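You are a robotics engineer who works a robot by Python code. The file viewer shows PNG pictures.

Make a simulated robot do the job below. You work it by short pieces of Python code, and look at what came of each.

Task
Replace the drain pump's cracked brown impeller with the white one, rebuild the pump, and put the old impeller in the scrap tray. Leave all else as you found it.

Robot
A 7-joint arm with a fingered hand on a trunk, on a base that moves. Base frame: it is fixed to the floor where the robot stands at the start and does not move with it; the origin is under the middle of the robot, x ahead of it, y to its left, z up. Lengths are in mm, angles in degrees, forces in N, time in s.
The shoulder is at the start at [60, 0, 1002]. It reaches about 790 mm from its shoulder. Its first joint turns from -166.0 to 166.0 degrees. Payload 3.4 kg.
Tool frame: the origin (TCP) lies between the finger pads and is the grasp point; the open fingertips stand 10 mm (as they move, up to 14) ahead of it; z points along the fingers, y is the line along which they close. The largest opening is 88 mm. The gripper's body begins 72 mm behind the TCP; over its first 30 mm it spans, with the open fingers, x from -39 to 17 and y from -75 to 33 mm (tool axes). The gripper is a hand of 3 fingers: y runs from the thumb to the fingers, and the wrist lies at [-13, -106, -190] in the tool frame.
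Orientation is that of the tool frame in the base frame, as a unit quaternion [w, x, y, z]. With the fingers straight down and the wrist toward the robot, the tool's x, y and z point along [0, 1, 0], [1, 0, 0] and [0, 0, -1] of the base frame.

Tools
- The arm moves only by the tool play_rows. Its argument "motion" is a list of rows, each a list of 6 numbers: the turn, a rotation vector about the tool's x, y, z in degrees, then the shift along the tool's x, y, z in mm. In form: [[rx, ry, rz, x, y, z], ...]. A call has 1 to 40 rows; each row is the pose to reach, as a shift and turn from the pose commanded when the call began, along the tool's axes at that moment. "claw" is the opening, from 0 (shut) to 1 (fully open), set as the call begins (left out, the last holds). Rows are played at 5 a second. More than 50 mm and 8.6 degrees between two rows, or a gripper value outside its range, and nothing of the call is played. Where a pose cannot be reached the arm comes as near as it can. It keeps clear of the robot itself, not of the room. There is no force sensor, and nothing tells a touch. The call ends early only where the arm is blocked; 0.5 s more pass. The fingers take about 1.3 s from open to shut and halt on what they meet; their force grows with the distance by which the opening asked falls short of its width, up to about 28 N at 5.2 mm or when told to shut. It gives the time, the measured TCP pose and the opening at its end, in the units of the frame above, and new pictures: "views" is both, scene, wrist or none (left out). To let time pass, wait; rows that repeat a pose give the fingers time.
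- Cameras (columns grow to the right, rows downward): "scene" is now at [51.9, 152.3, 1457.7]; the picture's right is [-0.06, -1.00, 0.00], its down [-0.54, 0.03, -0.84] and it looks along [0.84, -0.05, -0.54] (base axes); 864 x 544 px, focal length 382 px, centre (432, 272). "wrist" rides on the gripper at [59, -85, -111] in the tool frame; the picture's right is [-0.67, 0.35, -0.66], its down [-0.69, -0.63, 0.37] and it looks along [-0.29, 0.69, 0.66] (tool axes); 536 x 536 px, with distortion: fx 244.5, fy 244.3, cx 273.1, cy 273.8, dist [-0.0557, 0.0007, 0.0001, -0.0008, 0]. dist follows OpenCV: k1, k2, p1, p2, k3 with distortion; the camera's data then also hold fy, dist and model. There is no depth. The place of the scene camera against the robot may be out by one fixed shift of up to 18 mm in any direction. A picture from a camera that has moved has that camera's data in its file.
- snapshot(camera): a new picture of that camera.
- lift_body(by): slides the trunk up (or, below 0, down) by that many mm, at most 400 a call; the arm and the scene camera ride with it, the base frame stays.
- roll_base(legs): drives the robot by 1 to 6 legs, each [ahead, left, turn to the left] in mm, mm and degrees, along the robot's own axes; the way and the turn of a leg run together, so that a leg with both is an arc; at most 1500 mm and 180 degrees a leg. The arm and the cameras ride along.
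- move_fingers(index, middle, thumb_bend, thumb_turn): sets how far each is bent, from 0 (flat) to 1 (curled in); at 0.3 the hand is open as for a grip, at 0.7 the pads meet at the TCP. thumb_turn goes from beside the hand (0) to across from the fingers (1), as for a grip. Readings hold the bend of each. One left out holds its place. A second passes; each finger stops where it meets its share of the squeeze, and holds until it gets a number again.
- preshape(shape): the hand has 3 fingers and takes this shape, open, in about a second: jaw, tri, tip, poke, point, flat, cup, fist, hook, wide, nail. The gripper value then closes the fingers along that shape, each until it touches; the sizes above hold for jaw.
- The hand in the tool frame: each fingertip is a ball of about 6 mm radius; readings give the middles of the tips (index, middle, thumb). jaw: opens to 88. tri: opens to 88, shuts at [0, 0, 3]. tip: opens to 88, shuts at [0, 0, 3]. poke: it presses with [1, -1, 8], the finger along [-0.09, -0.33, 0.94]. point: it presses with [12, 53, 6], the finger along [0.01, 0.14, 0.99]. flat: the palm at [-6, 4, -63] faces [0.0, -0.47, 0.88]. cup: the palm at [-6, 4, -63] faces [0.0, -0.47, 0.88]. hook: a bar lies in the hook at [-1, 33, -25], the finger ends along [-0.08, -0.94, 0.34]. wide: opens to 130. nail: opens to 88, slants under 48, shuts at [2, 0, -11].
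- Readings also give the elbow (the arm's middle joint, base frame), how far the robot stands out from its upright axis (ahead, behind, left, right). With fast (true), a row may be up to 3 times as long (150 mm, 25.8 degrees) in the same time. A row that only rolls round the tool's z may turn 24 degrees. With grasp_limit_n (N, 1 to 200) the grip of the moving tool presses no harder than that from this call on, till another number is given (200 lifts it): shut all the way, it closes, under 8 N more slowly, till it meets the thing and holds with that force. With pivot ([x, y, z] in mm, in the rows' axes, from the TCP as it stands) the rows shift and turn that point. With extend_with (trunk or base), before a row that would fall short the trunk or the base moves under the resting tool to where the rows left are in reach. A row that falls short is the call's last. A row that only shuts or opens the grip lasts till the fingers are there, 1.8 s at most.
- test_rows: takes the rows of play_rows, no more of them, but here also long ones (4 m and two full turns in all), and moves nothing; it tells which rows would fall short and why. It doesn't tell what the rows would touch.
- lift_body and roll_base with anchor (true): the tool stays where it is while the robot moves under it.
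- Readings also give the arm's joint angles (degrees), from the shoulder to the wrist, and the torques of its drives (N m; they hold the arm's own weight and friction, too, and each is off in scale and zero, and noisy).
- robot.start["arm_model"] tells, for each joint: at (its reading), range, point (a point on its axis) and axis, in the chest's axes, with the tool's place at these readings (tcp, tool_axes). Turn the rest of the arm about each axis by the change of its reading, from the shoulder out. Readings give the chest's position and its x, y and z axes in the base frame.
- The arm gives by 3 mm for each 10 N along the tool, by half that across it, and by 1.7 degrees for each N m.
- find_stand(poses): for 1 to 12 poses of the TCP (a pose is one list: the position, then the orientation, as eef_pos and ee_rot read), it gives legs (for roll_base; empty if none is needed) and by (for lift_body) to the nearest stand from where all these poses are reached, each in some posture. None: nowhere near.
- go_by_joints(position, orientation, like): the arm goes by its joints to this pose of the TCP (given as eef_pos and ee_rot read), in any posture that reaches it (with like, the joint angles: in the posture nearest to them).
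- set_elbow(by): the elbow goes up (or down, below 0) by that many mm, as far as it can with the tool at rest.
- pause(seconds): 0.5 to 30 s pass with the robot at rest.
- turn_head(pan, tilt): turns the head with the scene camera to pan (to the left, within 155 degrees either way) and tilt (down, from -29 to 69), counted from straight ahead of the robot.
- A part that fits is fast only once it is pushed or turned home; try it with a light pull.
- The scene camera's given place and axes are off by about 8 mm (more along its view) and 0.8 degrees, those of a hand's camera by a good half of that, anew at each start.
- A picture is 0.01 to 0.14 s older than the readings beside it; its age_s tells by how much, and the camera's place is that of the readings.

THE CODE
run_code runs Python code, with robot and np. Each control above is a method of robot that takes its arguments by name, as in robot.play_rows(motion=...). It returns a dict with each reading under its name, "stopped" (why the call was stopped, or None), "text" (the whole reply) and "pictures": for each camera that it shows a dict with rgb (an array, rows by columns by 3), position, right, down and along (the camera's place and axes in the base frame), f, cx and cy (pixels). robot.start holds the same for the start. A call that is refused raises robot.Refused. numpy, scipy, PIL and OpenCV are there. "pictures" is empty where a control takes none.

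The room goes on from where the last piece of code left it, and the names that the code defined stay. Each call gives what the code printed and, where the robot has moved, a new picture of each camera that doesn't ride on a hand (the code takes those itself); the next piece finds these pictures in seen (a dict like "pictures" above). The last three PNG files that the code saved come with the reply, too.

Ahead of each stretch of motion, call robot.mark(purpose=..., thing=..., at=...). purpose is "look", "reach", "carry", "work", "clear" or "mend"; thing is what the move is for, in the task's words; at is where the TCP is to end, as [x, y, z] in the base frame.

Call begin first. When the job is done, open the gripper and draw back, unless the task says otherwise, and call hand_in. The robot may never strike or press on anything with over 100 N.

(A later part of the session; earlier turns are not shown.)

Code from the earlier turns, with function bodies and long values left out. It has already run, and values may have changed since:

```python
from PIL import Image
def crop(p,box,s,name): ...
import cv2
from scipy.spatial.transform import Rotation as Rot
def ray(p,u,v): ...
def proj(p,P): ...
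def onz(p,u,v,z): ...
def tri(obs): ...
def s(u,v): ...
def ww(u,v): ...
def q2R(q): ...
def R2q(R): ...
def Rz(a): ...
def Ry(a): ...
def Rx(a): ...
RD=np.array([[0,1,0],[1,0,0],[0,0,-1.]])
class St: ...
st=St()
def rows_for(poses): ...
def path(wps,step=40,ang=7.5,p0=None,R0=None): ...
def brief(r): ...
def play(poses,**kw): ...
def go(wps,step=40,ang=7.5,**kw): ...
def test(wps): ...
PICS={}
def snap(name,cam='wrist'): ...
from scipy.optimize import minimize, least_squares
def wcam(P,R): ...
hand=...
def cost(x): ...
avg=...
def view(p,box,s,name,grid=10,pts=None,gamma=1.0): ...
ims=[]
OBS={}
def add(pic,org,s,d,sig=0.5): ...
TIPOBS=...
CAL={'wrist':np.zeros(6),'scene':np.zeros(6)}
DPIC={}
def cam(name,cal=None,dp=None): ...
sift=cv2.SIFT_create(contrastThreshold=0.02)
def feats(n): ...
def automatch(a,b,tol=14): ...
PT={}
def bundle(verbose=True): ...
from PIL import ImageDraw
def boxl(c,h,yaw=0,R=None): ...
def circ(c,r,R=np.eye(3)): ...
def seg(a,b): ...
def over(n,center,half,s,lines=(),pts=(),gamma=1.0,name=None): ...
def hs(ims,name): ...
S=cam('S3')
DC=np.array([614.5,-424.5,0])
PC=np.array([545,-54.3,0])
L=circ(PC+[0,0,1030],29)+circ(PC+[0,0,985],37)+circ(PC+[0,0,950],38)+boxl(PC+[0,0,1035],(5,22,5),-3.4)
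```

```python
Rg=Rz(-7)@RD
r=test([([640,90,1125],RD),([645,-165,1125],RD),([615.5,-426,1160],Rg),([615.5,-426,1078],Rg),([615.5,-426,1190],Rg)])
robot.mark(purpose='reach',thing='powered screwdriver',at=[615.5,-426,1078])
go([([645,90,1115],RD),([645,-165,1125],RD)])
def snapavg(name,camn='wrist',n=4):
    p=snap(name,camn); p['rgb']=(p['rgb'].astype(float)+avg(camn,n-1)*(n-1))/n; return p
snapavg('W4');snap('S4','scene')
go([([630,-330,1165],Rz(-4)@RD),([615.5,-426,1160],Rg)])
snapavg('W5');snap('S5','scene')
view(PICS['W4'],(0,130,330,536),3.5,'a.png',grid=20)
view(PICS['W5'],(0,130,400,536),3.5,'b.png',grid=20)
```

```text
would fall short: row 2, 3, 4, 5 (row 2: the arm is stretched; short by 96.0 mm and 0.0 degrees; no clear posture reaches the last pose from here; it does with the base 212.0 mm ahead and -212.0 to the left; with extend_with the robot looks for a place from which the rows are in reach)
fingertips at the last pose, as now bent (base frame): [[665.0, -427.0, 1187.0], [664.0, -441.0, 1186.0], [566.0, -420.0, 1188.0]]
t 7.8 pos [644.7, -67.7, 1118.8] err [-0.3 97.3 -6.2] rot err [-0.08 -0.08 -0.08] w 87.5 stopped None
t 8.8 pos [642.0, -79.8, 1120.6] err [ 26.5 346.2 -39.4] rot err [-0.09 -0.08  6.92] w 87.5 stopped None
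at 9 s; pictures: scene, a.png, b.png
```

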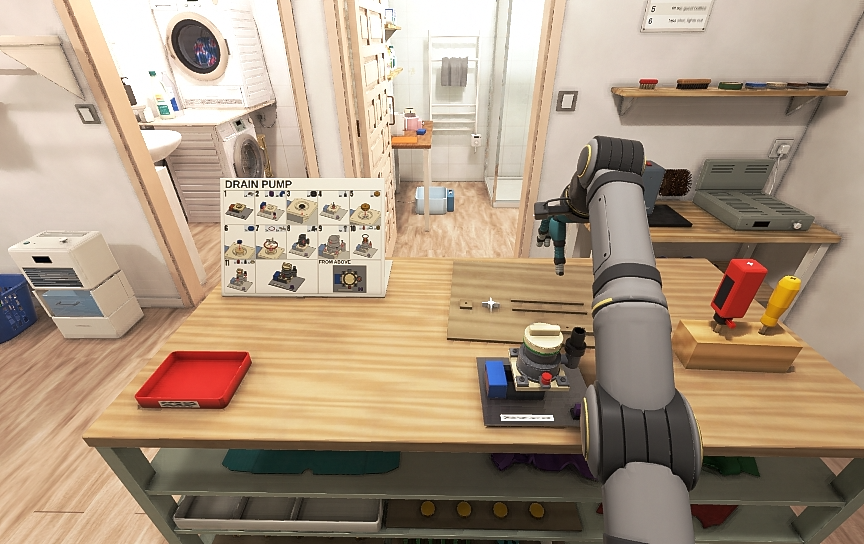

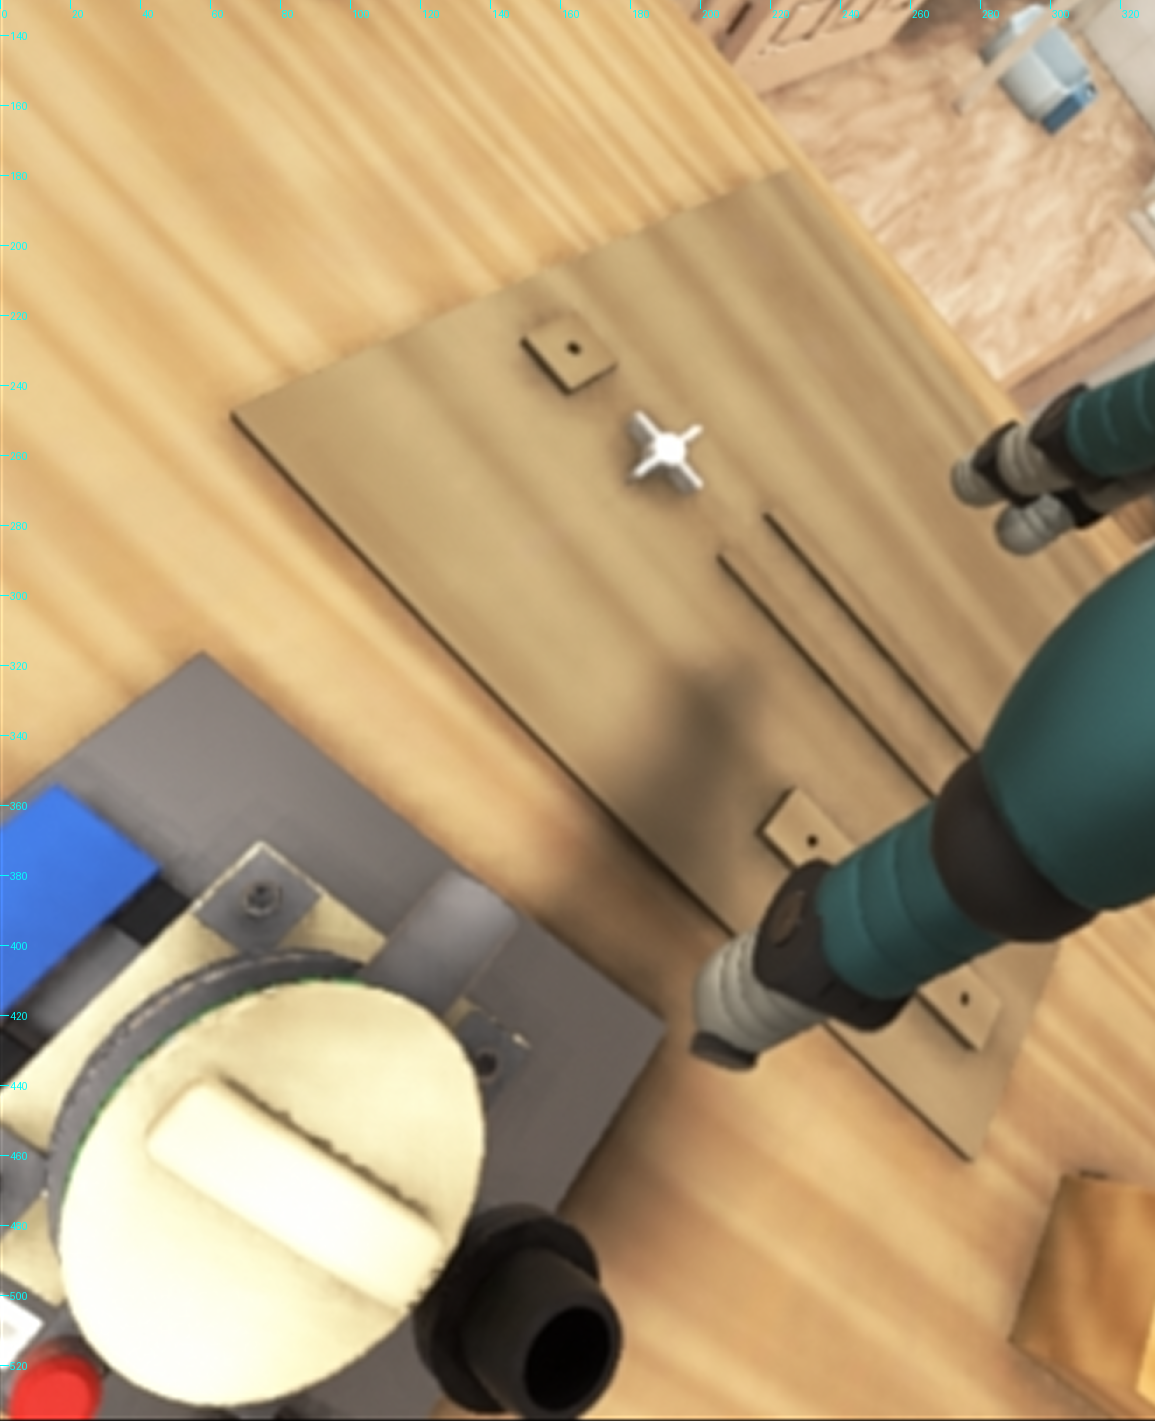

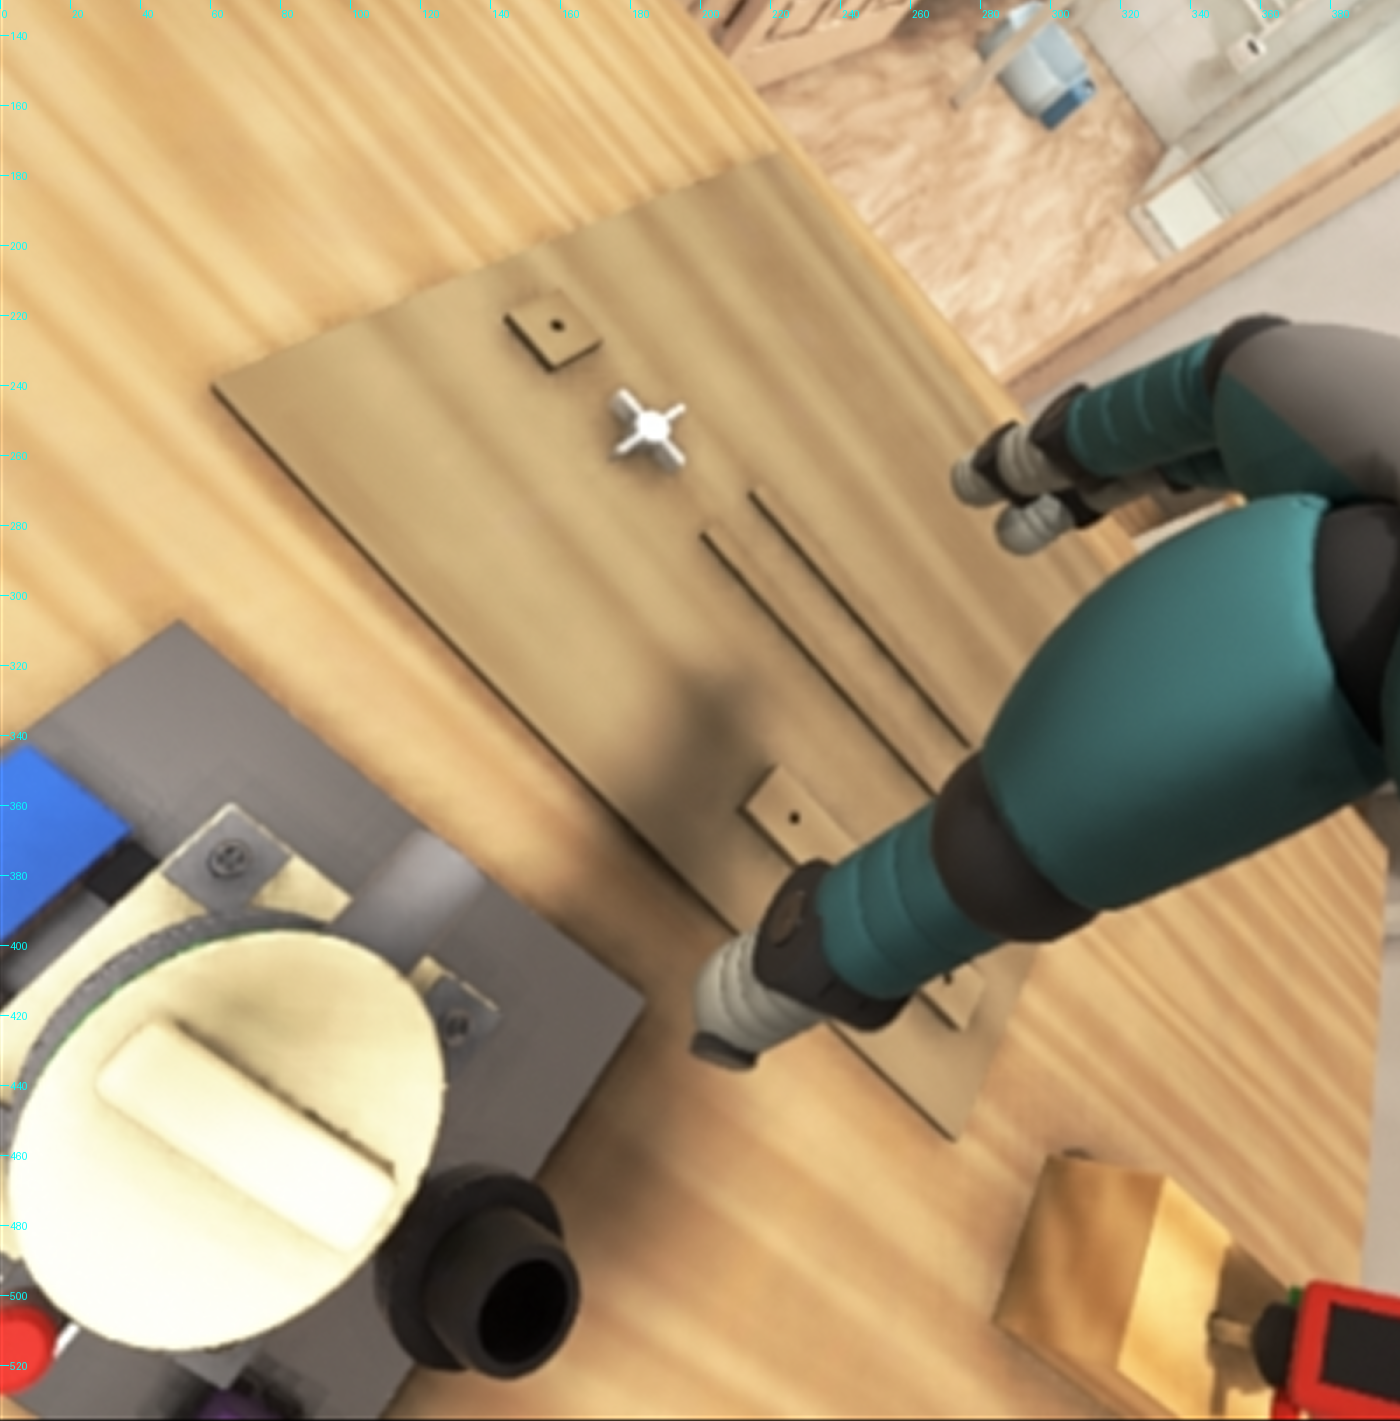

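```python
def sync(r=None):
    r=r or st.last; st.last=r; st.p=np.array(r['eef_pos'],float); st.R=q2R(r['ee_rot'])
sync(); print(st.last['text'])
def play(poses,check=True,**kw):
    assert len(poses)<=40
    rows=rows_for(poses)
    if check:
        t=robot.test_rows(motion=rows)
        if 'every row is in reach' not in t['text']: raise RuntimeError(t['text'])
    r=robot.play_rows(motion=rows,**kw)
    st.p,st.R=np.array(poses[-1][0],float),poses[-1][1]; st.last=r
    brief(r)
    if r['stopped'] or 'short' in r['text']:
        print(r['text']); sync(r); raise RuntimeError('stopped')
    return r
S=cam('S3')
print('edge',onz(S,84,438,888),onz(S,400,444,888),onz(S,860,450,888))
add('W4',(0,130),3.5,dict(hole=(574,348),imp=(668,451),h1=(812,841),h4=(964,999),sFL=(262,897),sFR=(487,1064),pFL=(203,650),pFR=(668,1024),bFL=(56,784),bFR=(162,869),noz=(567,1358),red=(56,1393),kFL0=(0,0)))
add('W5',(0,130),3.5,dict(hole=(557,325),imp=(651,427),h1=(794,818),sFL=(229,859),sFR=(456,1026),pFL=(179,619),pFR=(648,1000),bFL=(27,743),bFR=(132,828),noz=(523,1308),kFL=(1165,1180),kNL=(1117,1366),kNLb=(993,1323)))
OBS.pop('kFL0'); OBS['h2'].pop('W0')
print(automatch('W4','W2'),automatch('W5','W1'))
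bundle()
def pose7(P,R): return [float(v) for v in P]+R2q(R)
print(robot.find_stand(poses=[pose7([615.5,-426,1170],Rg),pose7([799,-18,905],RD),pose7([780,-140,1060],RD),pose7([512,-17,1230],RD),pose7([690,-275,1130],RD)]))
```

```text
clock: 8.8
eef_pos: [642.0, -79.8, 1120.6]
ee_rot: [0.001, 0.708, 0.707, 0.0]
width: 87.5
shape: jaw
bend: [0.3, 0.3, 0.3, 0.97]
fingertips: [[5.2, 48.6, 2.8], [-8.9, 49.9, 2.9], [-0.2, -50.0, 0.9]]
joint angles: [9.4, 50.8, -11.8, 12.3, 17.6, 80.7, -10.9]
joint torques: [-0.12, -11.37, -0.81, -3.8, 0.27, -0.4, 0.12]
elbow: [278.7, -41.1, 1140.2]
out of reach, approached as far as the arm can: row 1 (row 1: the arm is stretched; short by 23.0 mm and 1.0 degrees)
joints allow a turn about the tool's z of: [30.0, 0.0]
trunk travel left (down, up): [-475.0, 115.0]
robot x, y, heading: [-0.8, 3.4, 0.3]
stands out: [706.0, 245.0, 237.0, 237.0]
chest position: [0.3, 0.5, 1000.6]
chest axes: [[1.0, 0.0, -0.0001], [0.0, 1.0, -0.0004], [0.0001, 0.0004, 1.0]]
head pan, tilt: [-3.2, 32.8]
edge [479.25 714.42 888.  ] [445.51 190.76 888.  ] [ 402.86 -545.93  888.  ]
187 221
it 25 cost 1755.652989446016 2171 {'wrist': array([ 2.53, -1.33,  5.1 ,  0.06,  0.15, -0.28]), 'scene': array([-0.29, -3.87, 11.05,  0.86, -0.76, -0.24])} sd [0.76 0.66 2.1  0.08 0.08 0.09 1.19 1.   1.98 0.08 0.07 0.1 ]
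hole [808.06  40.89 899.43] {'W0': 0.2, 'W1': 0.1, 'W2': 0.1, 'S3': 0.1, 'W4': 0.1, 'W5': 0.1}
imp [799.14 -18.41 904.46] {'W0': 0.2, 'W1': 0.0, 'W2': 0.2, 'S3': 0.4, 'W4': 0.3, 'W5': 0.1}
bFL [579.83  31.87 933.45] {'W0': 0.3, 'W1': 0.2, 'W2': 0.2, 'S3': 0.4, 'W4': 0.2, 'W5': 0.2}
bFR [578.05   0.35 933.54] {'W0': 0.8, 'W1': 0.3, 'S3': 0.1, 'W4': 0.5, 'W5': 0.3}
bNL [522.45  34.99 932.19] {'W0': 0.3, 'W1': 0.1, 'S3': 0.5}
bNR [519.82   4.46 934.69] {'W0': 1.0, 'W1': 0.4, 'S3': 0.2}
lNL [478.15  19.25 894.25] {'W0': 0.2, 'W1': 0.0, 'W2': 0.2}
lFL [490.07  18.68 895.3 ] {'W0': 0.2, 'W1': 0.1, 'W2': 0.1}
lFR [484.56 -71.84 896.04] {'W0': 0.2, 'W1': 0.2, 'W2': 0.1, 'S3': 0.0}
lNR [472.57 -71.29 895.01] {'W0': 0.1, 'W1': 0.2, 'W2': 0.1, 'S3': 0.1}
red [496.6  -51.62 977.69] {'W0': 0.3, 'W1': 0.1, 'W2': 1.1, 'S3': 0.6, 'W4': 0.3}
noz [ 542.88 -112.12 1033.41] {'W0': 0.4, 'W1': 0.1, 'W2': 0.4, 'S3': 0.2, 'W4': 0.3, 'W5': 0.9}
pFL [631.1   39.94 891.81] {'W0': 0.2, 'W1': 0.4, 'W2': 0.3, 'S3': 0.4, 'W4': 0.2, 'W5': 0.1}
pNL [471.91  48.11 892.04] {'W0': 0.0, 'W1': 0.2, 'W2': 0.1}
pNR [ 460.48 -148.87  894.92] {'W0': 0.5, 'W1': 0.2, 'S3': 0.4}
sNL [513.27 -17.68 955.29] {'W0': 0.3, 'W1': 0.4, 'W2': 0.5, 'S3': 0.3}
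sNR [509.22 -87.4  955.14] {'W0': 0.7, 'W1': 0.8, 'W2': 0.2, 'S3': 0.2}
h2 [ 697.45 -204.57  904.76] {'W1': 0.1, 'W2': 0.1}
sFL [583.02 -21.94 954.55] {'W1': 0.2, 'S3': 0.2, 'W4': 0.3, 'W5': 0.3}
h1 [ 702.97 -171.52  903.14] {'W1': 0.0, 'S3': 0.1, 'W4': 0.1, 'W5': 0.1}
h3 [ 693.74 -240.62  903.35] {'W2': 0.0, 'S3': 0.0}
h4 [ 688.91 -275.18  903.44] {'W2': 0.2, 'S3': 0.1, 'W4': 0.2}
kNL [ 588.35 -373.28  954.98] {'W1': 0.2, 'W2': 0.1, 'S3': 0.3, 'W5': 0.0}
kFL [ 655.38 -380.    955.56] {'W1': 0.3, 'W2': 0.6, 'S3': 0.1, 'W5': 0.6}
kNR [ 566.61 -560.53  956.67] {'W1': 0.0, 'S3': 0.0}
kNLb [ 587.52 -373.58  887.38] {'W1': 0.5, 'W2': 0.2, 'S3': 0.3, 'W5': 0.0}
gFB [ 630.2  -408.47 1017.57] {'W1': 0.2, 'W2': 0.6, 'S3': 0.3}
gNB [ 605.64 -405.16 1018.14] {'W1': 0.1, 'W2': 0.2, 'S3': 0.2}
gFT [ 630.08 -407.52 1080.8 ] {'W1': 0.2, 'W2': 0.2, 'S3': 0.2}
gNT [ 604.85 -404.17 1081.17] {'W1': 0.0, 'W2': 0.2, 'S3': 0.2}
sFR [578.46 -88.15 969.48] {'W4': 0.2, 'W5': 0.2}
pFR [ 623.43 -167.67  873.36] {'W4': 0.1, 'W5': 0.1}
S0 0 [-0.72  0.71]
S0 1 [-1.42 -0.55]
S1 0 [0.42 1.37]
S1 1 [0.07 0.4 ]
S1 2 [ 0.61 -0.73]
S2 2 [ 1.51 -0.76]
W2 0 [ 2.04 -0.21]
W2 1 [ 0.83 -1.45]
{'S0': array([ 0.03,  0.02, -0.03,  0.02,  0.  ,  0.  ]), 'S1': array([-0.03, -0.05, -0.02, -0.  ,  0.01, -0.01]), 'S2': array([ 0.01, -0.06,  0.03, -0.01, -0.01, -0.01]), 'S3': array([-0.  ,  0.09,  0.03, -0.01, -0.01,  0.02]), 'W0': array([ 0.59, -0.59,  0.21, -0.02,  0.09, -0.06]), 'W1': array([-0.59,  0.09, -0.42,  0.03,  0.  ,  0.04]), 'W2': array([ 0.23,  0.5 ,  0.17, -0.04, -0.02, -0.  ]), 'W3': array([ 0.35, -0.16,  0.  , -0.02,  0.  , -0.04]), 'W4': array([ 0.07,  0.28, -0.5 ,  0.01, -0.06,  0.  ]), 'W5': array([-0.55, -0.15,  0.58,  0.04,  0.01,  0.07])}
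{'stopped': None, 'text': 'legs: [[150.0, -150.0, 0.0]]\nby: 100.0', 'legs': [[150.0, -150.0, 0.0]], 'by': 100.0, 'pictures': {}}
at 9 s; pictures: scene
```

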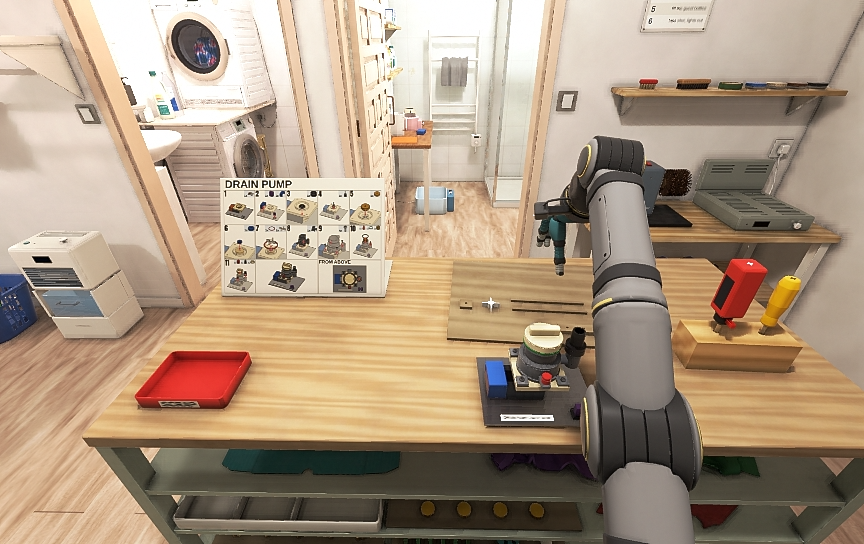

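```python
robot.mark(purpose='reach',thing='powered screwdriver',at=[615.5,-426,1078])
r=robot.lift_body(by=100,anchor=True); print(r['text']); sync(r)
r=robot.roll_base(legs=[[125,-130,0]],anchor=True); print(r['text']); sync(r)
r=robot.turn_head(pan=-16,tilt=50); sync(r)
test([([615.5,-426,1160],Rg),([615.5,-426,1078],Rg),([615.5,-426,1165],Rg),([512,-17,1230],RD),([512,-17,1130],RD),([690,-275,1130],RD),([780,-140,1060],RD),([799,-18,905],RD)])
```

```text
clock: 10.0
eef_pos: [642.0, -79.6, 1120.9]
ee_rot: [0.001, 0.708, 0.707, 0.0]
width: 87.5
shape: jaw
bend: [0.3, 0.3, 0.3, 0.97]
fingertips: [[5.2, 48.6, 2.8], [-8.9, 49.9, 2.9], [-0.2, -50.0, 0.9]]
joint angles: [10.7, 56.4, -11.3, 2.6, 17.7, 84.5, -9.6]
joint torques: [0.04, -11.06, -0.37, -4.05, 0.26, -0.33, 0.12]
elbow: [290.3, -50.4, 1119.9]
out of reach, approached as far as the arm can: row 1
trunk travel left (down, up): [-481.0, 109.0]
robot x, y, heading: [-0.8, 3.4, 0.3]
stands out: [706.0, 245.0, 237.0, 237.0]
chest position: [0.5, -0.2, 1006.3]
chest axes: [[1.0, 0.0, -0.0001], [0.0, 1.0, -0.0004], [0.0001, 0.0004, 1.0]]
head pan, tilt: [-3.2, 32.8]
clock: 10.8
eef_pos: [641.3, -79.2, 1123.2]
ee_rot: [-0.003, 0.708, 0.706, -0.002]
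width: 87.5
shape: jaw
bend: [0.3, 0.3, 0.3, 0.97]
fingertips: [[5.2, 48.6, 2.8], [-8.9, 49.9, 2.9], [-0.2, -50.0, 0.9]]
joint angles: [10.2, 55.0, -11.1, 5.1, 17.2, 83.9, -9.8]
joint torques: [-0.31, -11.87, -0.55, -3.68, 0.14, -0.47, 0.06]
elbow: [286.9, -47.0, 1129.3]
trunk travel left (down, up): [-480.0, 110.0]
robot x, y, heading: [2.0, -0.1, 0.2]
stands out: [705.0, 245.0, 238.0, 237.0]
chest position: [0.4, 0.2, 1006.7]
chest axes: [[1.0, 0.0, 0.0], [0.0, 1.0, -0.0005], [0.0, 0.0005, 1.0]]
head pan, tilt: [-3.2, 32.8]
cut short: leg 1
would fall short: row 1, 2, 3, 4, 6, 7, 8 (row 1: the arm is stretched; short by 325.0 mm and 6.0 degrees; no clear posture reaches the last pose from here; it does with the base 200.0 mm ahead and 0.0 to the left; with extend_with the robot looks for a place from which the rows are in reach)
fingertips at the last pose, as now bent (base frame): [[848.0, -12.0, 902.0], [849.0, -26.0, 901.0], [749.0, -17.0, 903.0]]
at 12 s; pictures: scene
```

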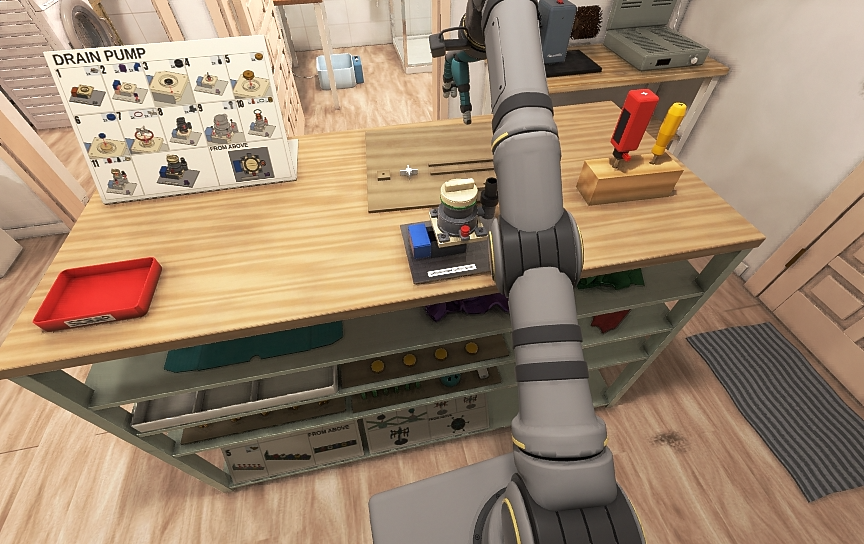

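```python
robot.mark(purpose='reach',thing='powered screwdriver',at=[615.5,-426,1078])
r=robot.lift_body(by=95); sync(r)
r=robot.roll_base(legs=[[123,-130,0]]); print(r['text']); sync(r)
test([([615.5,-426,1160],Rg),([615.5,-426,1078],Rg),([615.5,-426,1165],Rg),([512,-17,1230],RD),([512,-17,1130],RD),([690,-275,1130],RD),([780,-140,1060],RD),([799,-18,905],RD)])
snapavg('W6');snapavg('S6','scene')
view(PICS['W6'],(0,130,400,536),3.5,'b.png',grid=20)
```

```text
clock: 15.5
eef_pos: [764.8, -208.4, 1216.5]
ee_rot: [-0.003, 0.708, 0.706, -0.002]
width: 87.5
shape: jaw
bend: [0.3, 0.3, 0.3, 0.97]
fingertips: [[5.2, 48.6, 2.8], [-8.9, 49.9, 2.9], [-0.2, -50.0, 0.9]]
joint angles: [10.2, 55.2, -11.4, 4.8, 17.5, 84.0, -9.7]
joint torques: [-0.22, -11.45, -0.4, -3.82, 0.21, -0.38, 0.1]
elbow: [408.9, -179.4, 1222.4]
trunk travel left (down, up): [-575.0, 15.0]
robot x, y, heading: [120.1, -131.9, -0.1]
stands out: [706.0, 247.0, 248.0, 248.0]
chest position: [123.2, -130.7, 1100.4]
chest axes: [[1.0, 0.0, -0.0003], [0.0, 1.0, -0.0002], [0.0003, 0.0002, 1.0]]
head pan, tilt: [-16.0, 50.1]
would fall short: row 1, 2, 3, 4, 5, 6, 7, 8 (row 1: joint 4 at its end (1 is at the shoulder); short by 263.0 mm and 7.0 degrees; another posture of the arm reaches the last pose; with extend_with the robot looks for a place from which the rows are in reach)
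fingertips at the last pose, as now bent (base frame): [[847.0, -13.0, 903.0], [848.0, -27.0, 902.0], [748.0, -19.0, 904.0]]
at 16 s; pictures: scene, b.png
```

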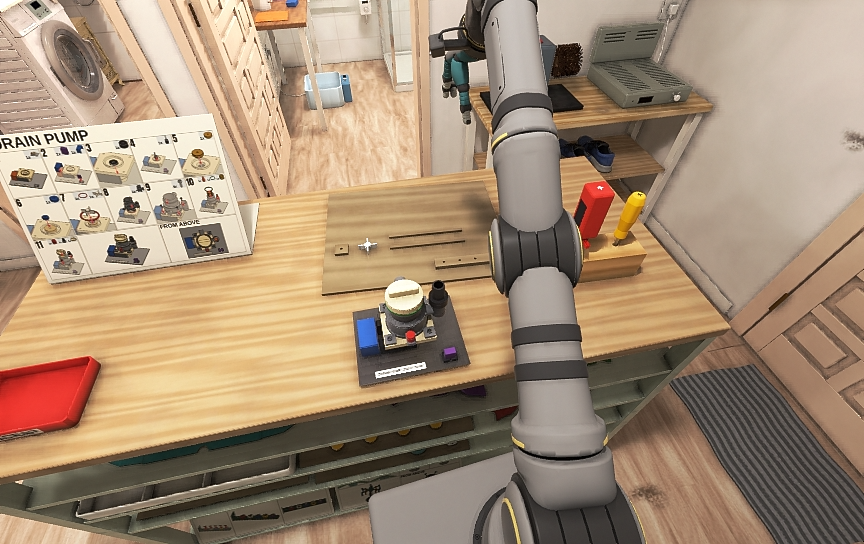

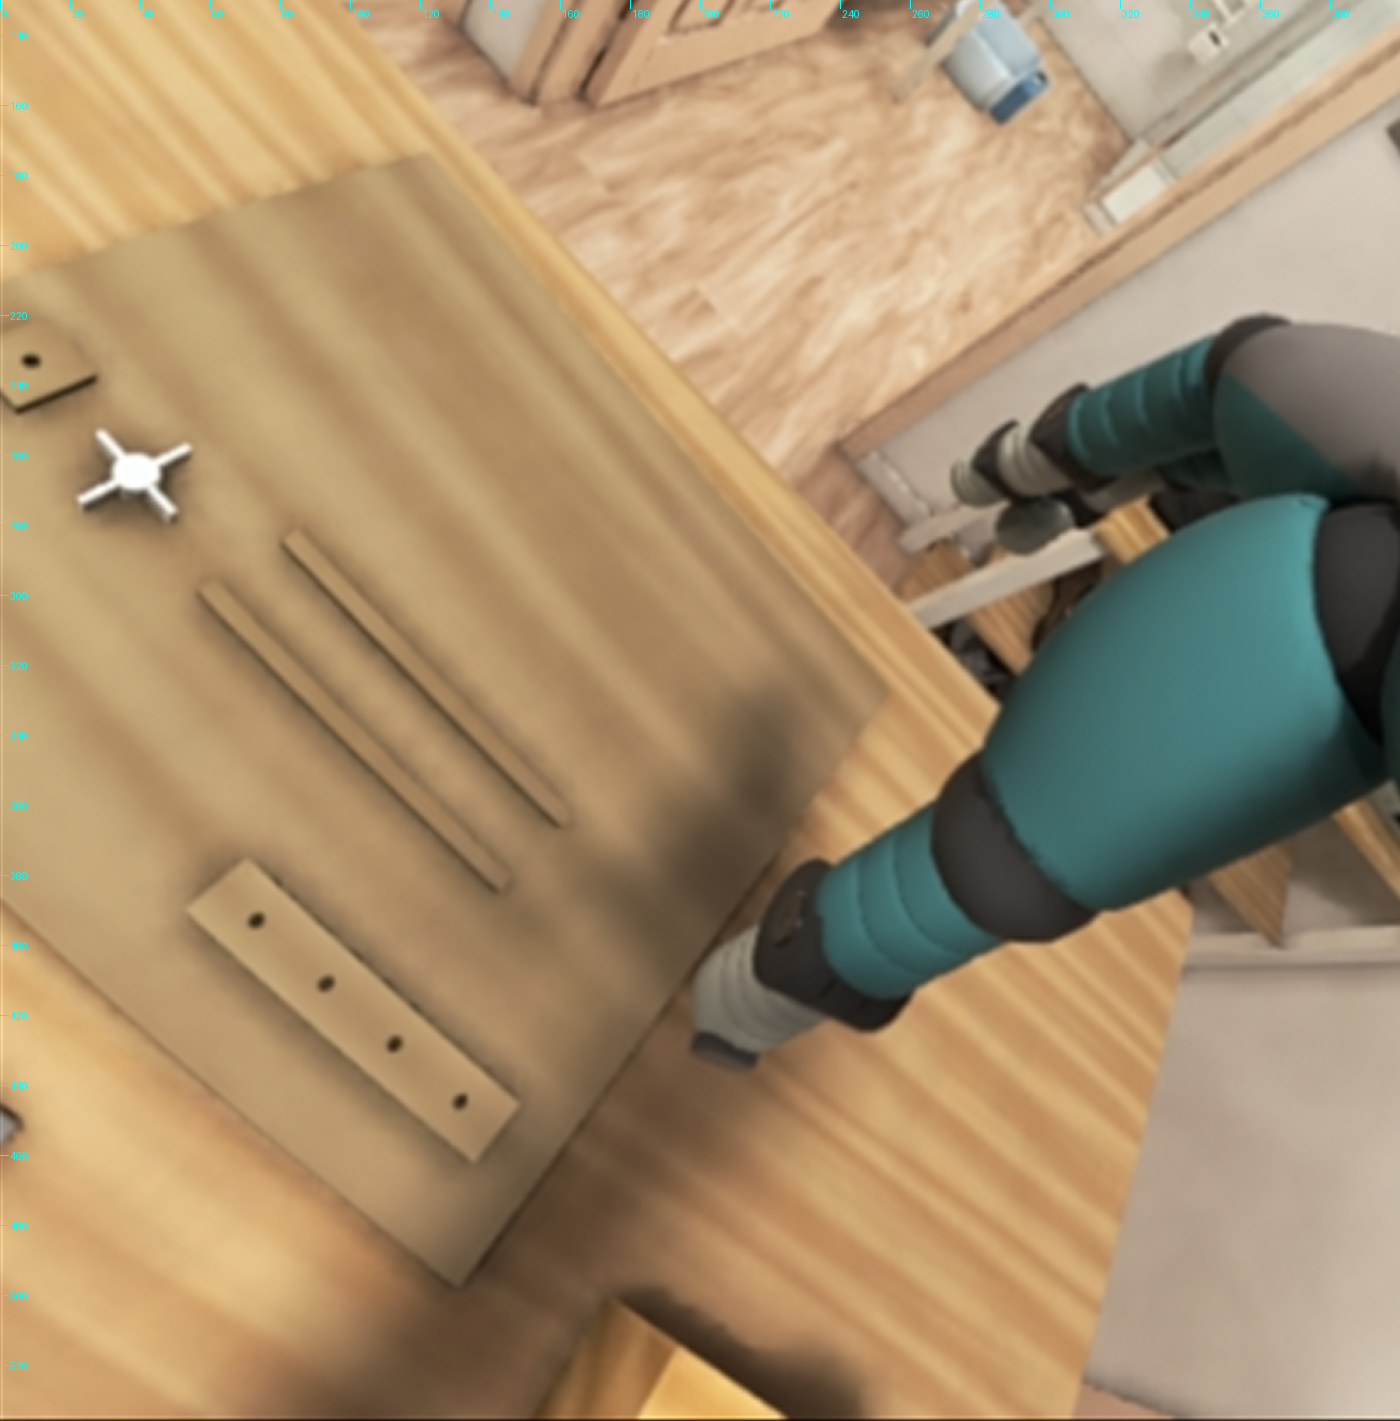

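```python
AM=robot.start['arm_model']; JR=np.array(AM['range'])
def fk(q,chest=None):
    chest=np.array(st.last['chest position']) if chest is None else chest
    R=np.eye(3);t=np.zeros(3);pts=[]
    for i in range(7):
        a=np.array(AM['axis'][i]);a=a/np.linalg.norm(a);p=np.array(AM['point'][i]); pts.append(R@p+t+chest)
        Ri=Rot.from_rotvec(a*np.radians(q[i]-AM['at'][i])).as_matrix()
        t=t+R@(p-Ri@p);R=R@Ri
    return R@np.array(AM['tcp'])+t+chest,R@np.array(AM['tool_axes']).T,np.array(pts)
print(fk(st.last['joint angles'])[0],st.last['eef_pos'])
def ik(P,R,q0,w=np.array([1,1,3,1,1,1,1.])):
    def f(q):
        p,Rr,_=fk(q); return np.r_[p-P,Rot.from_matrix(Rr@R.T).as_rotvec(degrees=True)*5,(q-q0)*w*0.01]
    s=least_squares(f,np.clip(q0,JR[:,0]+1,JR[:,1]-1),bounds=(JR[:,0],JR[:,1])); return s.x,np.linalg.norm(s.fun[:6]),fk(s.x)[2][3]
q0=np.array([20,20,0,60,0,70,0.])
for P,R in [([615.5,-426,1190],Rg),([615.5,-426,1078],Rg),([512,-17,1230],RD),([512,-17,1130],RD),([690,-275,1130],RD),([780,-140,1060],RD),([799,-18,905],RD),([545,-54,1000],RD),([545,-54,950],RD)]:
    print(P,*ik(np.array(P),R,q0))
add('W6',(0,130),3.5,dict(hole=(31,360),imp=(134,471),h1=(257,920),h2=(326,984),h3=(394,1044),h4=(460,1102)))
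for k in ['hole','imp','h1','h2','h3','h4']: print(k,proj(cam('W6'),PT[k])-OBS[k]['W6'][:2])
over('S6',[545,-54,960],(70,65),9,pts=[PT[k] for k in PT if not k.startswith('auto')],name='a.png');
```

```text
[ 765.13 -209.65 1215.55] [764.8, -208.4, 1216.5]
[615.5, -426, 1190] [ 42.52  22.2    0.47  64.63  22.62  63.37 -39.96] 0.002333825662442643 [ 280.22 -218.88 1328.7 ]
[615.5, -426, 1078] [ 43.13  22.61   1.2   84.71  28.77  44.81 -50.77] 0.004434417920313319 [ 280.75 -220.67 1327.78]
[512, -17, 1230] [-14.4  -21.34   7.23 105.58 -11.88  61.3   24.44] 0.0035263461975970477 [ 121.92 -142.62 1355.66]
[512, -17, 1130] [-14.96 -22.39   7.58 124.84 -15.52  43.8   30.85] 0.004730809220827409 [ 117.46 -144.24 1354.46]
[690, -275, 1130] [ 22.49  19.07   1.45  80.06  16.71  47.02 -29.  ] 0.0027495010321979935 [ 292.96 -175.25 1335.5 ]
[780, -140, 1060] [ 3.4  36.    1.41 67.84  1.1  39.16 -3.17] 0.0013620326594791009 [ 364.57 -140.99 1291.05]
[799, -18, 905] [-12.36  55.13  -2.08  65.03 -13.2   24.02  22.07] 0.003446372059026128 [ 412.07  -82.35 1221.28]
[545, -54, 1000] [ -8.24  -6.85   5.73 136.79 -29.76  15.87  40.41] 0.010711791836009895 [ 186.38 -127.33 1363.3 ]
[545, -54, 950] [-11.44   1.55   2.73 139.49 -72.21   8.99  83.34] 0.03884150850541946 [ 224.25 -121.32 1360.04]
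hole [-0.29 -1.32]
imp [-0.29 -0.66]
h1 [-1.   -0.51]
h2 [-2.08 -0.59]
h3 [-0.61 -0.57]
h4 [-0.62 -0.62]
S6 org (np.float64(336.0), np.float64(251.0)) s 9
at 16 s; pictures: a.png
```

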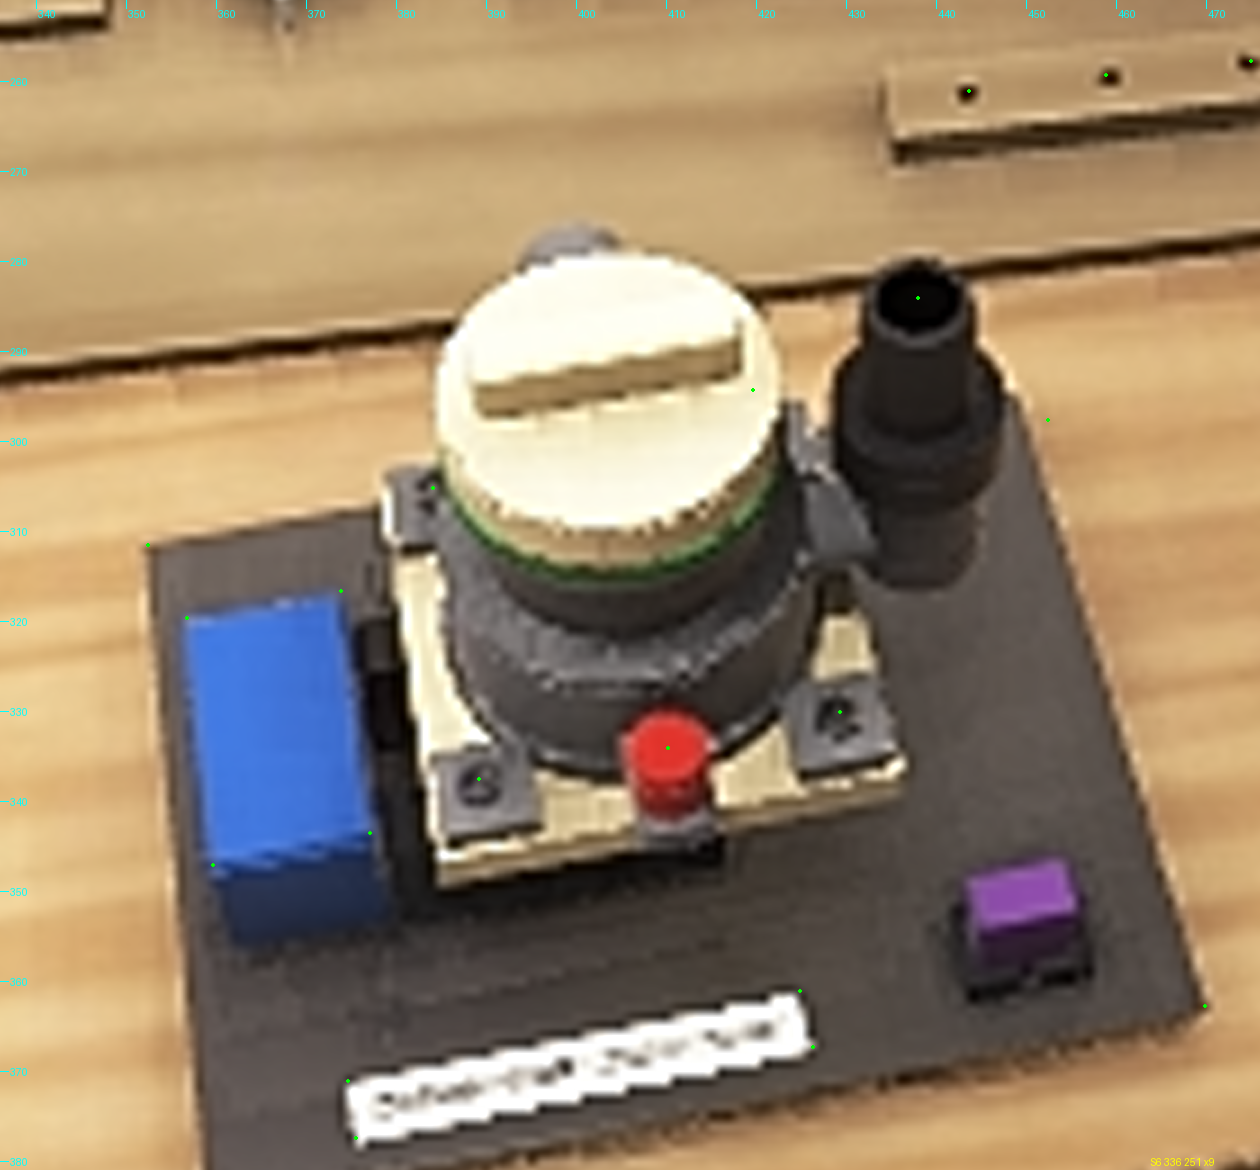

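```python
add('S6',(336,251),9,dict(h1=(967,94),h2=(1109,77),h3=(1249,63),noz=(918,298),red=(668,748),sNL=(480,783),sNR=(841,717),pFL=(145,546),pNR=(1207,1008),lFL=(346,1082),lNL=(356,1146),lFR=(801,993),lNR=(814,1046),bFL=(184,619),bFR=(338,595)))
OBS['h2'].pop('W2')
print(automatch('S6','S0'),automatch('W6','W4'))
robot.mark(purpose='reach',thing='powered screwdriver',at=[616,-426.5,1078])
Pt=np.array([616,-426.5,1180.])
r=robot.go_by_joints(position=list(Pt),orientation=R2q(Rg),like=[42.5,22,0.5,66,23,62,-40]); print(r['text']); sync(r)
snapavg('W7');snapavg('S7','scene')
DC=np.array([616.3,-426.7,0])
L=boxl(DC+[0,0,1057.5],(20,19,53.5),-7)+seg(DC+[0,0,950],DC+[0,0,1111])
over('W7',DC+[0,0,1050],(110,100),6,L,pts=[PT[k] for k in PT if not k.startswith('auto')],name='a.png')
over('S7',DC+[0,0,1050],(70,70),7,L,pts=[PT[k] for k in PT if not k.startswith('auto')],name='b.png');
```

```text
175 109
clock: 18.3
eef_pos: [614.8, -426.5, 1179.1]
ee_rot: [-0.002, 0.749, 0.663, -0.001]
width: 87.5
shape: jaw
bend: [0.3, 0.3, 0.3, 0.97]
fingertips: [[5.2, 48.6, 2.8], [-8.9, 49.9, 2.9], [-0.2, -50.0, 0.9]]
joint angles: [41.7, 22.4, -0.6, 66.5, 23.5, 61.8, -40.9]
joint torques: [-0.26, -9.24, -0.23, -4.36, 0.37, -0.35, 0.09]
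elbow: [279.6, -220.8, 1329.3]
trunk travel left (down, up): [-575.0, 15.0]
robot x, y, heading: [120.0, -131.9, -0.1]
stands out: [556.0, 248.0, 248.0, 351.0]
chest position: [123.0, -131.2, 1101.0]
chest axes: [[1.0, 0.0, 0.0003], [0.0, 1.0, -0.0001], [-0.0003, 0.0001, 1.0]]
head pan, tilt: [-16.0, 50.1]
W7 org (np.float64(67.0), np.float64(252.0)) s 6
S7 org (np.float64(519.0), np.float64(144.0)) s 7
at 18 s; pictures: scene, a.png, b.png
```

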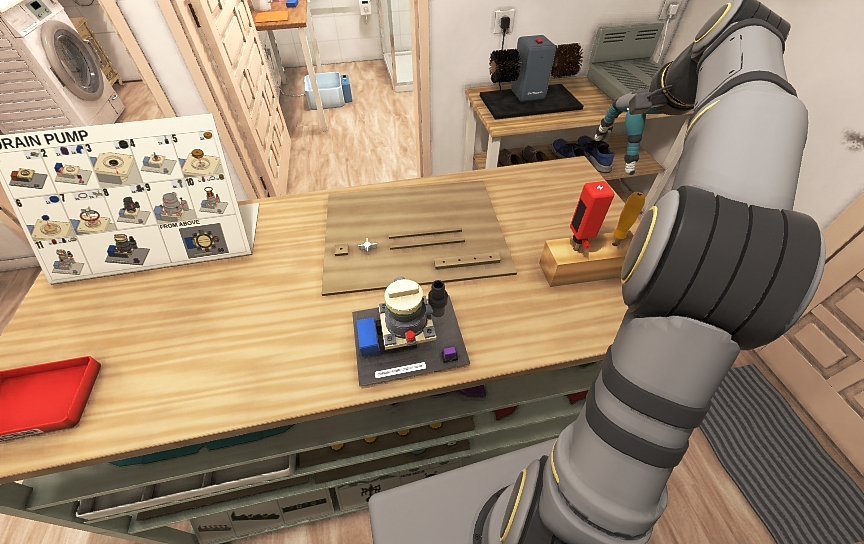

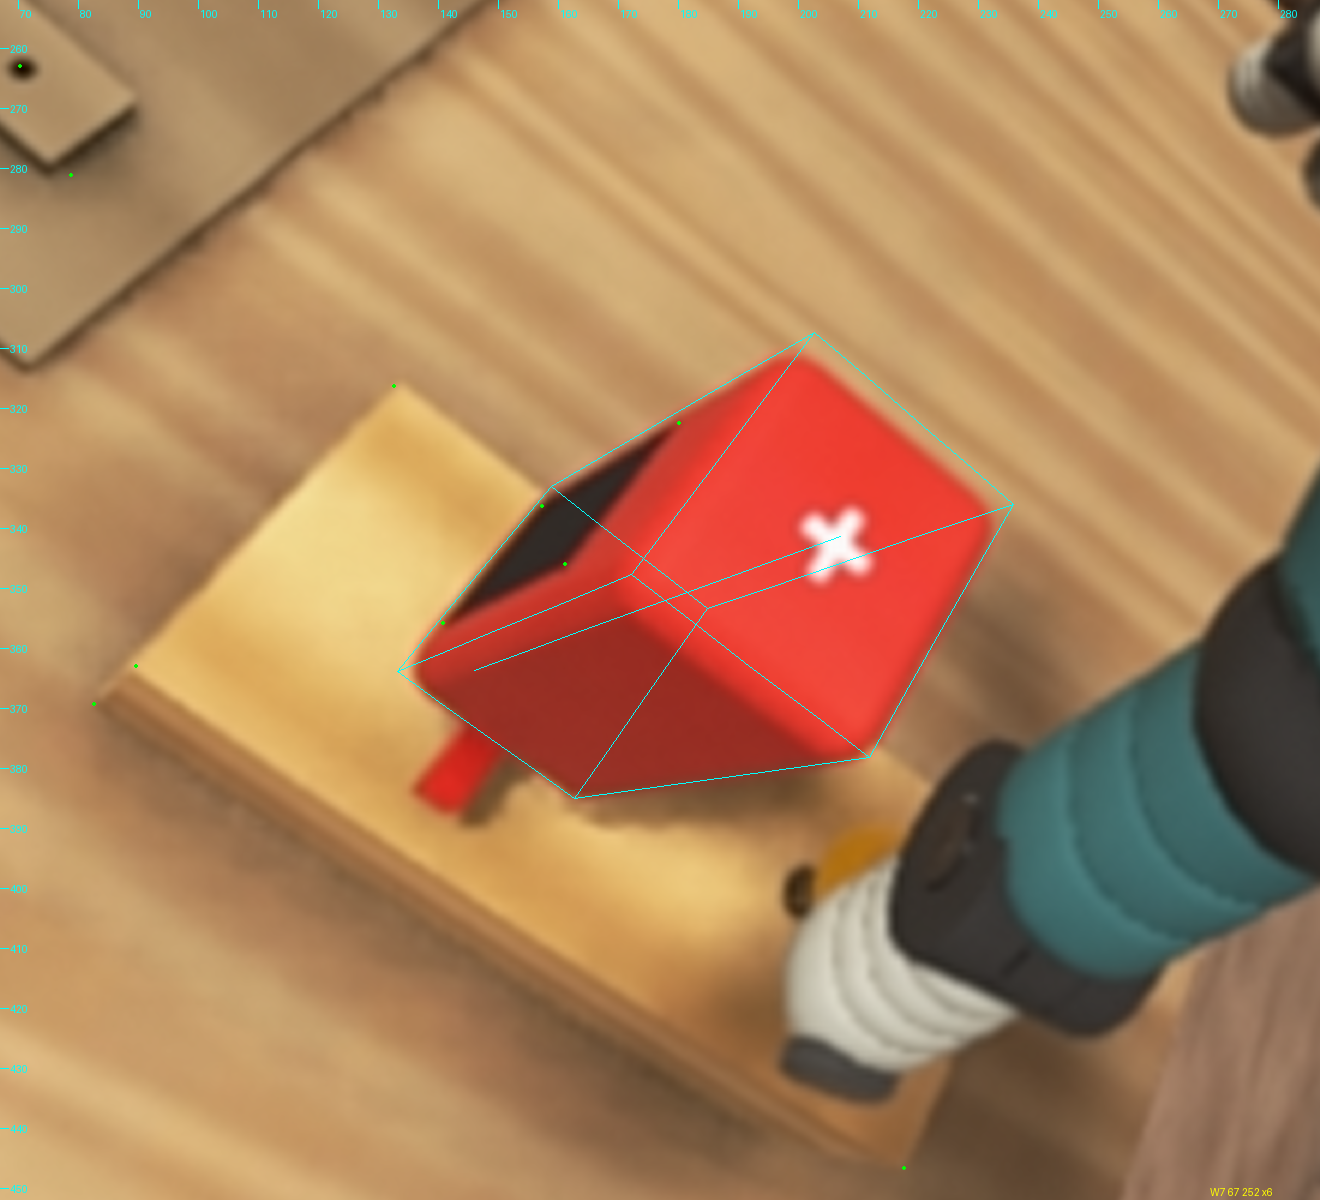

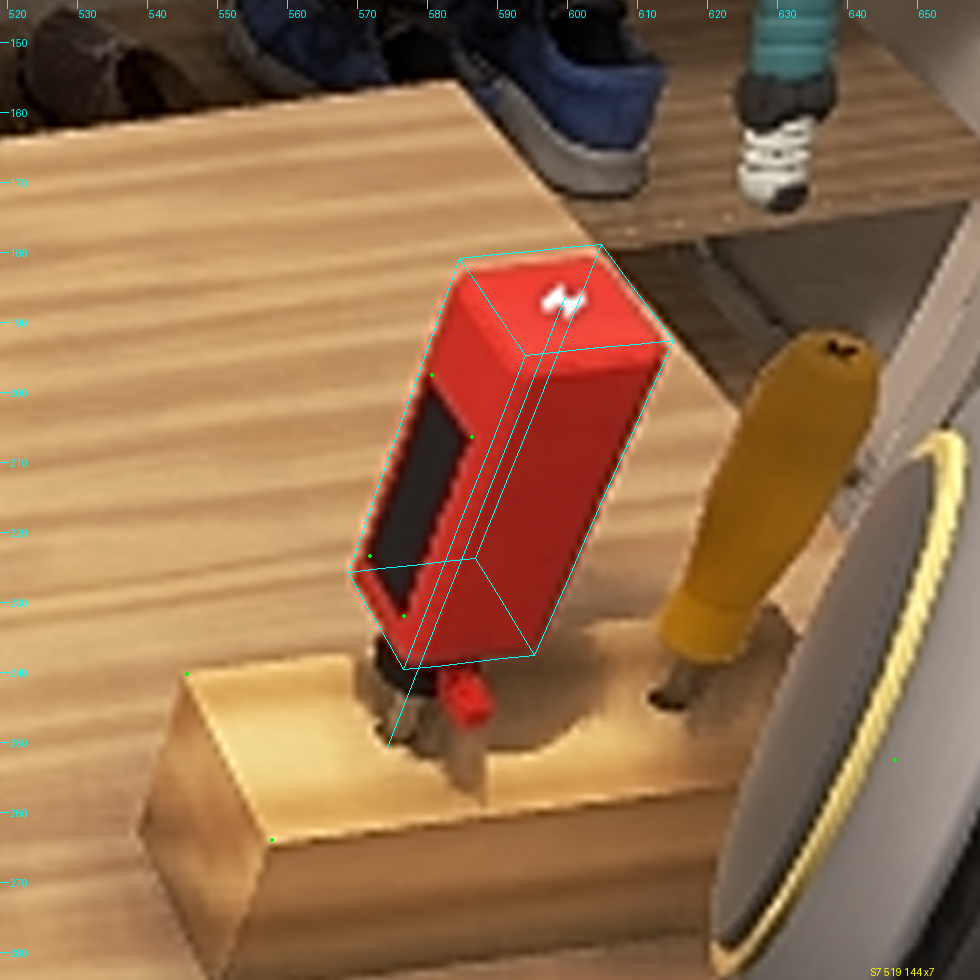

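```python
add('W7',(67,252),6,dict(h4=(22,69),kFL=(400,381),kNL=(133,668),kNR=(907,1162),dtop=(836,545)))
add('S7',(519,144),7,dict(kFL=(186,674),kNL=(272,843),dtop=(563,301),gFT=(432,376),gNT=(473,437),gNB=(403,620),gFB=(366,558)))
add('S3',(660,250),8,dict(dtop=(717,112)))
TIPOBS.append(('S7',2,519+772/7,144+182/7))
print(automatch('S7','S6'),automatch('W7','W6'))
bundle(False); print({k:PT[k] for k in ['dtop','sNL','sNR','sFL','h1','h2','h3','h4','imp','hole','kNL','kFL','kNR']})
Rg=Rz(-7.3)@RD
PG=PT['dtop']+Rg@[1,0,0]; PG[2]=1073
robot.mark(purpose='reach',thing='powered screwdriver',at=list(PG))
go([(PG+[0,0,55],Rg,30),(PG,Rg,20)],claw=0.8)
r=play([(PG,Rg)],claw=0.0); print(r['fingertips'],r['bend'])
snapavg('W8');snapavg('S8','scene')
over('W8',[268,330],(200,200),3,name='a.png')
over('S8',DC+[0,0,1050],(70,70),7,L,name='b.png');
```

```text
1199 97
it 14 cost 2233.2923516169208 3816 {'wrist': array([ 2.8 , -1.66,  5.9 , -0.05,  0.08, -0.19]), 'scene': array([-0.84, -5.25, 12.14,  0.75, -0.69, -0.15])} sd [0.66 0.59 1.31 0.07 0.07 0.07 0.77 0.9  1.17 0.07 0.05 0.07]
{'dtop': array([ 615.65, -427.09, 1109.92]), 'sNL': array([513.59, -17.74, 954.55]), 'sNR': array([509.42, -87.6 , 954.24]), 'sFL': array([583.37, -21.99, 953.88]), 'h1': array([ 703.66, -172.19,  901.11]), 'h2': array([ 698.82, -206.5 ,  901.51]), 'h3': array([ 693.97, -241.15,  901.82]), 'h4': array([ 689.05, -276.  ,  901.74]), 'imp': array([799.8 , -18.68, 903.27]), 'hole': array([808.67,  40.53, 898.24]), 'kNL': array([ 587.96, -373.28,  954.06]), 'kFL': array([ 656.15, -380.88,  954.07]), 'kNR': array([ 567.07, -562.06,  954.56])}
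t 19.9 pos [617.1, -425.7, 1074.1] err [1.33 0.4  1.1 ] rot err [-0.1  -0.24 -0.24] w 70.3 stopped None
t 22.2 pos [617.1, -425.8, 1074.0] err [1.33 0.3  1.  ] rot err [-0.1  -0.24 -0.24] w 35.2 stopped None
[[3.3, 25.5, 3.0], [-10.0, 26.7, 3.1], [-0.1, -22.2, 2.5]] [0.52, 0.51, 0.56, 1.0]
W8 org (np.int64(68), np.int64(130)) s 3
S8 org (np.float64(519.0), np.float64(143.0)) s 7
at 22 s; pictures: scene, a.png, b.png
```

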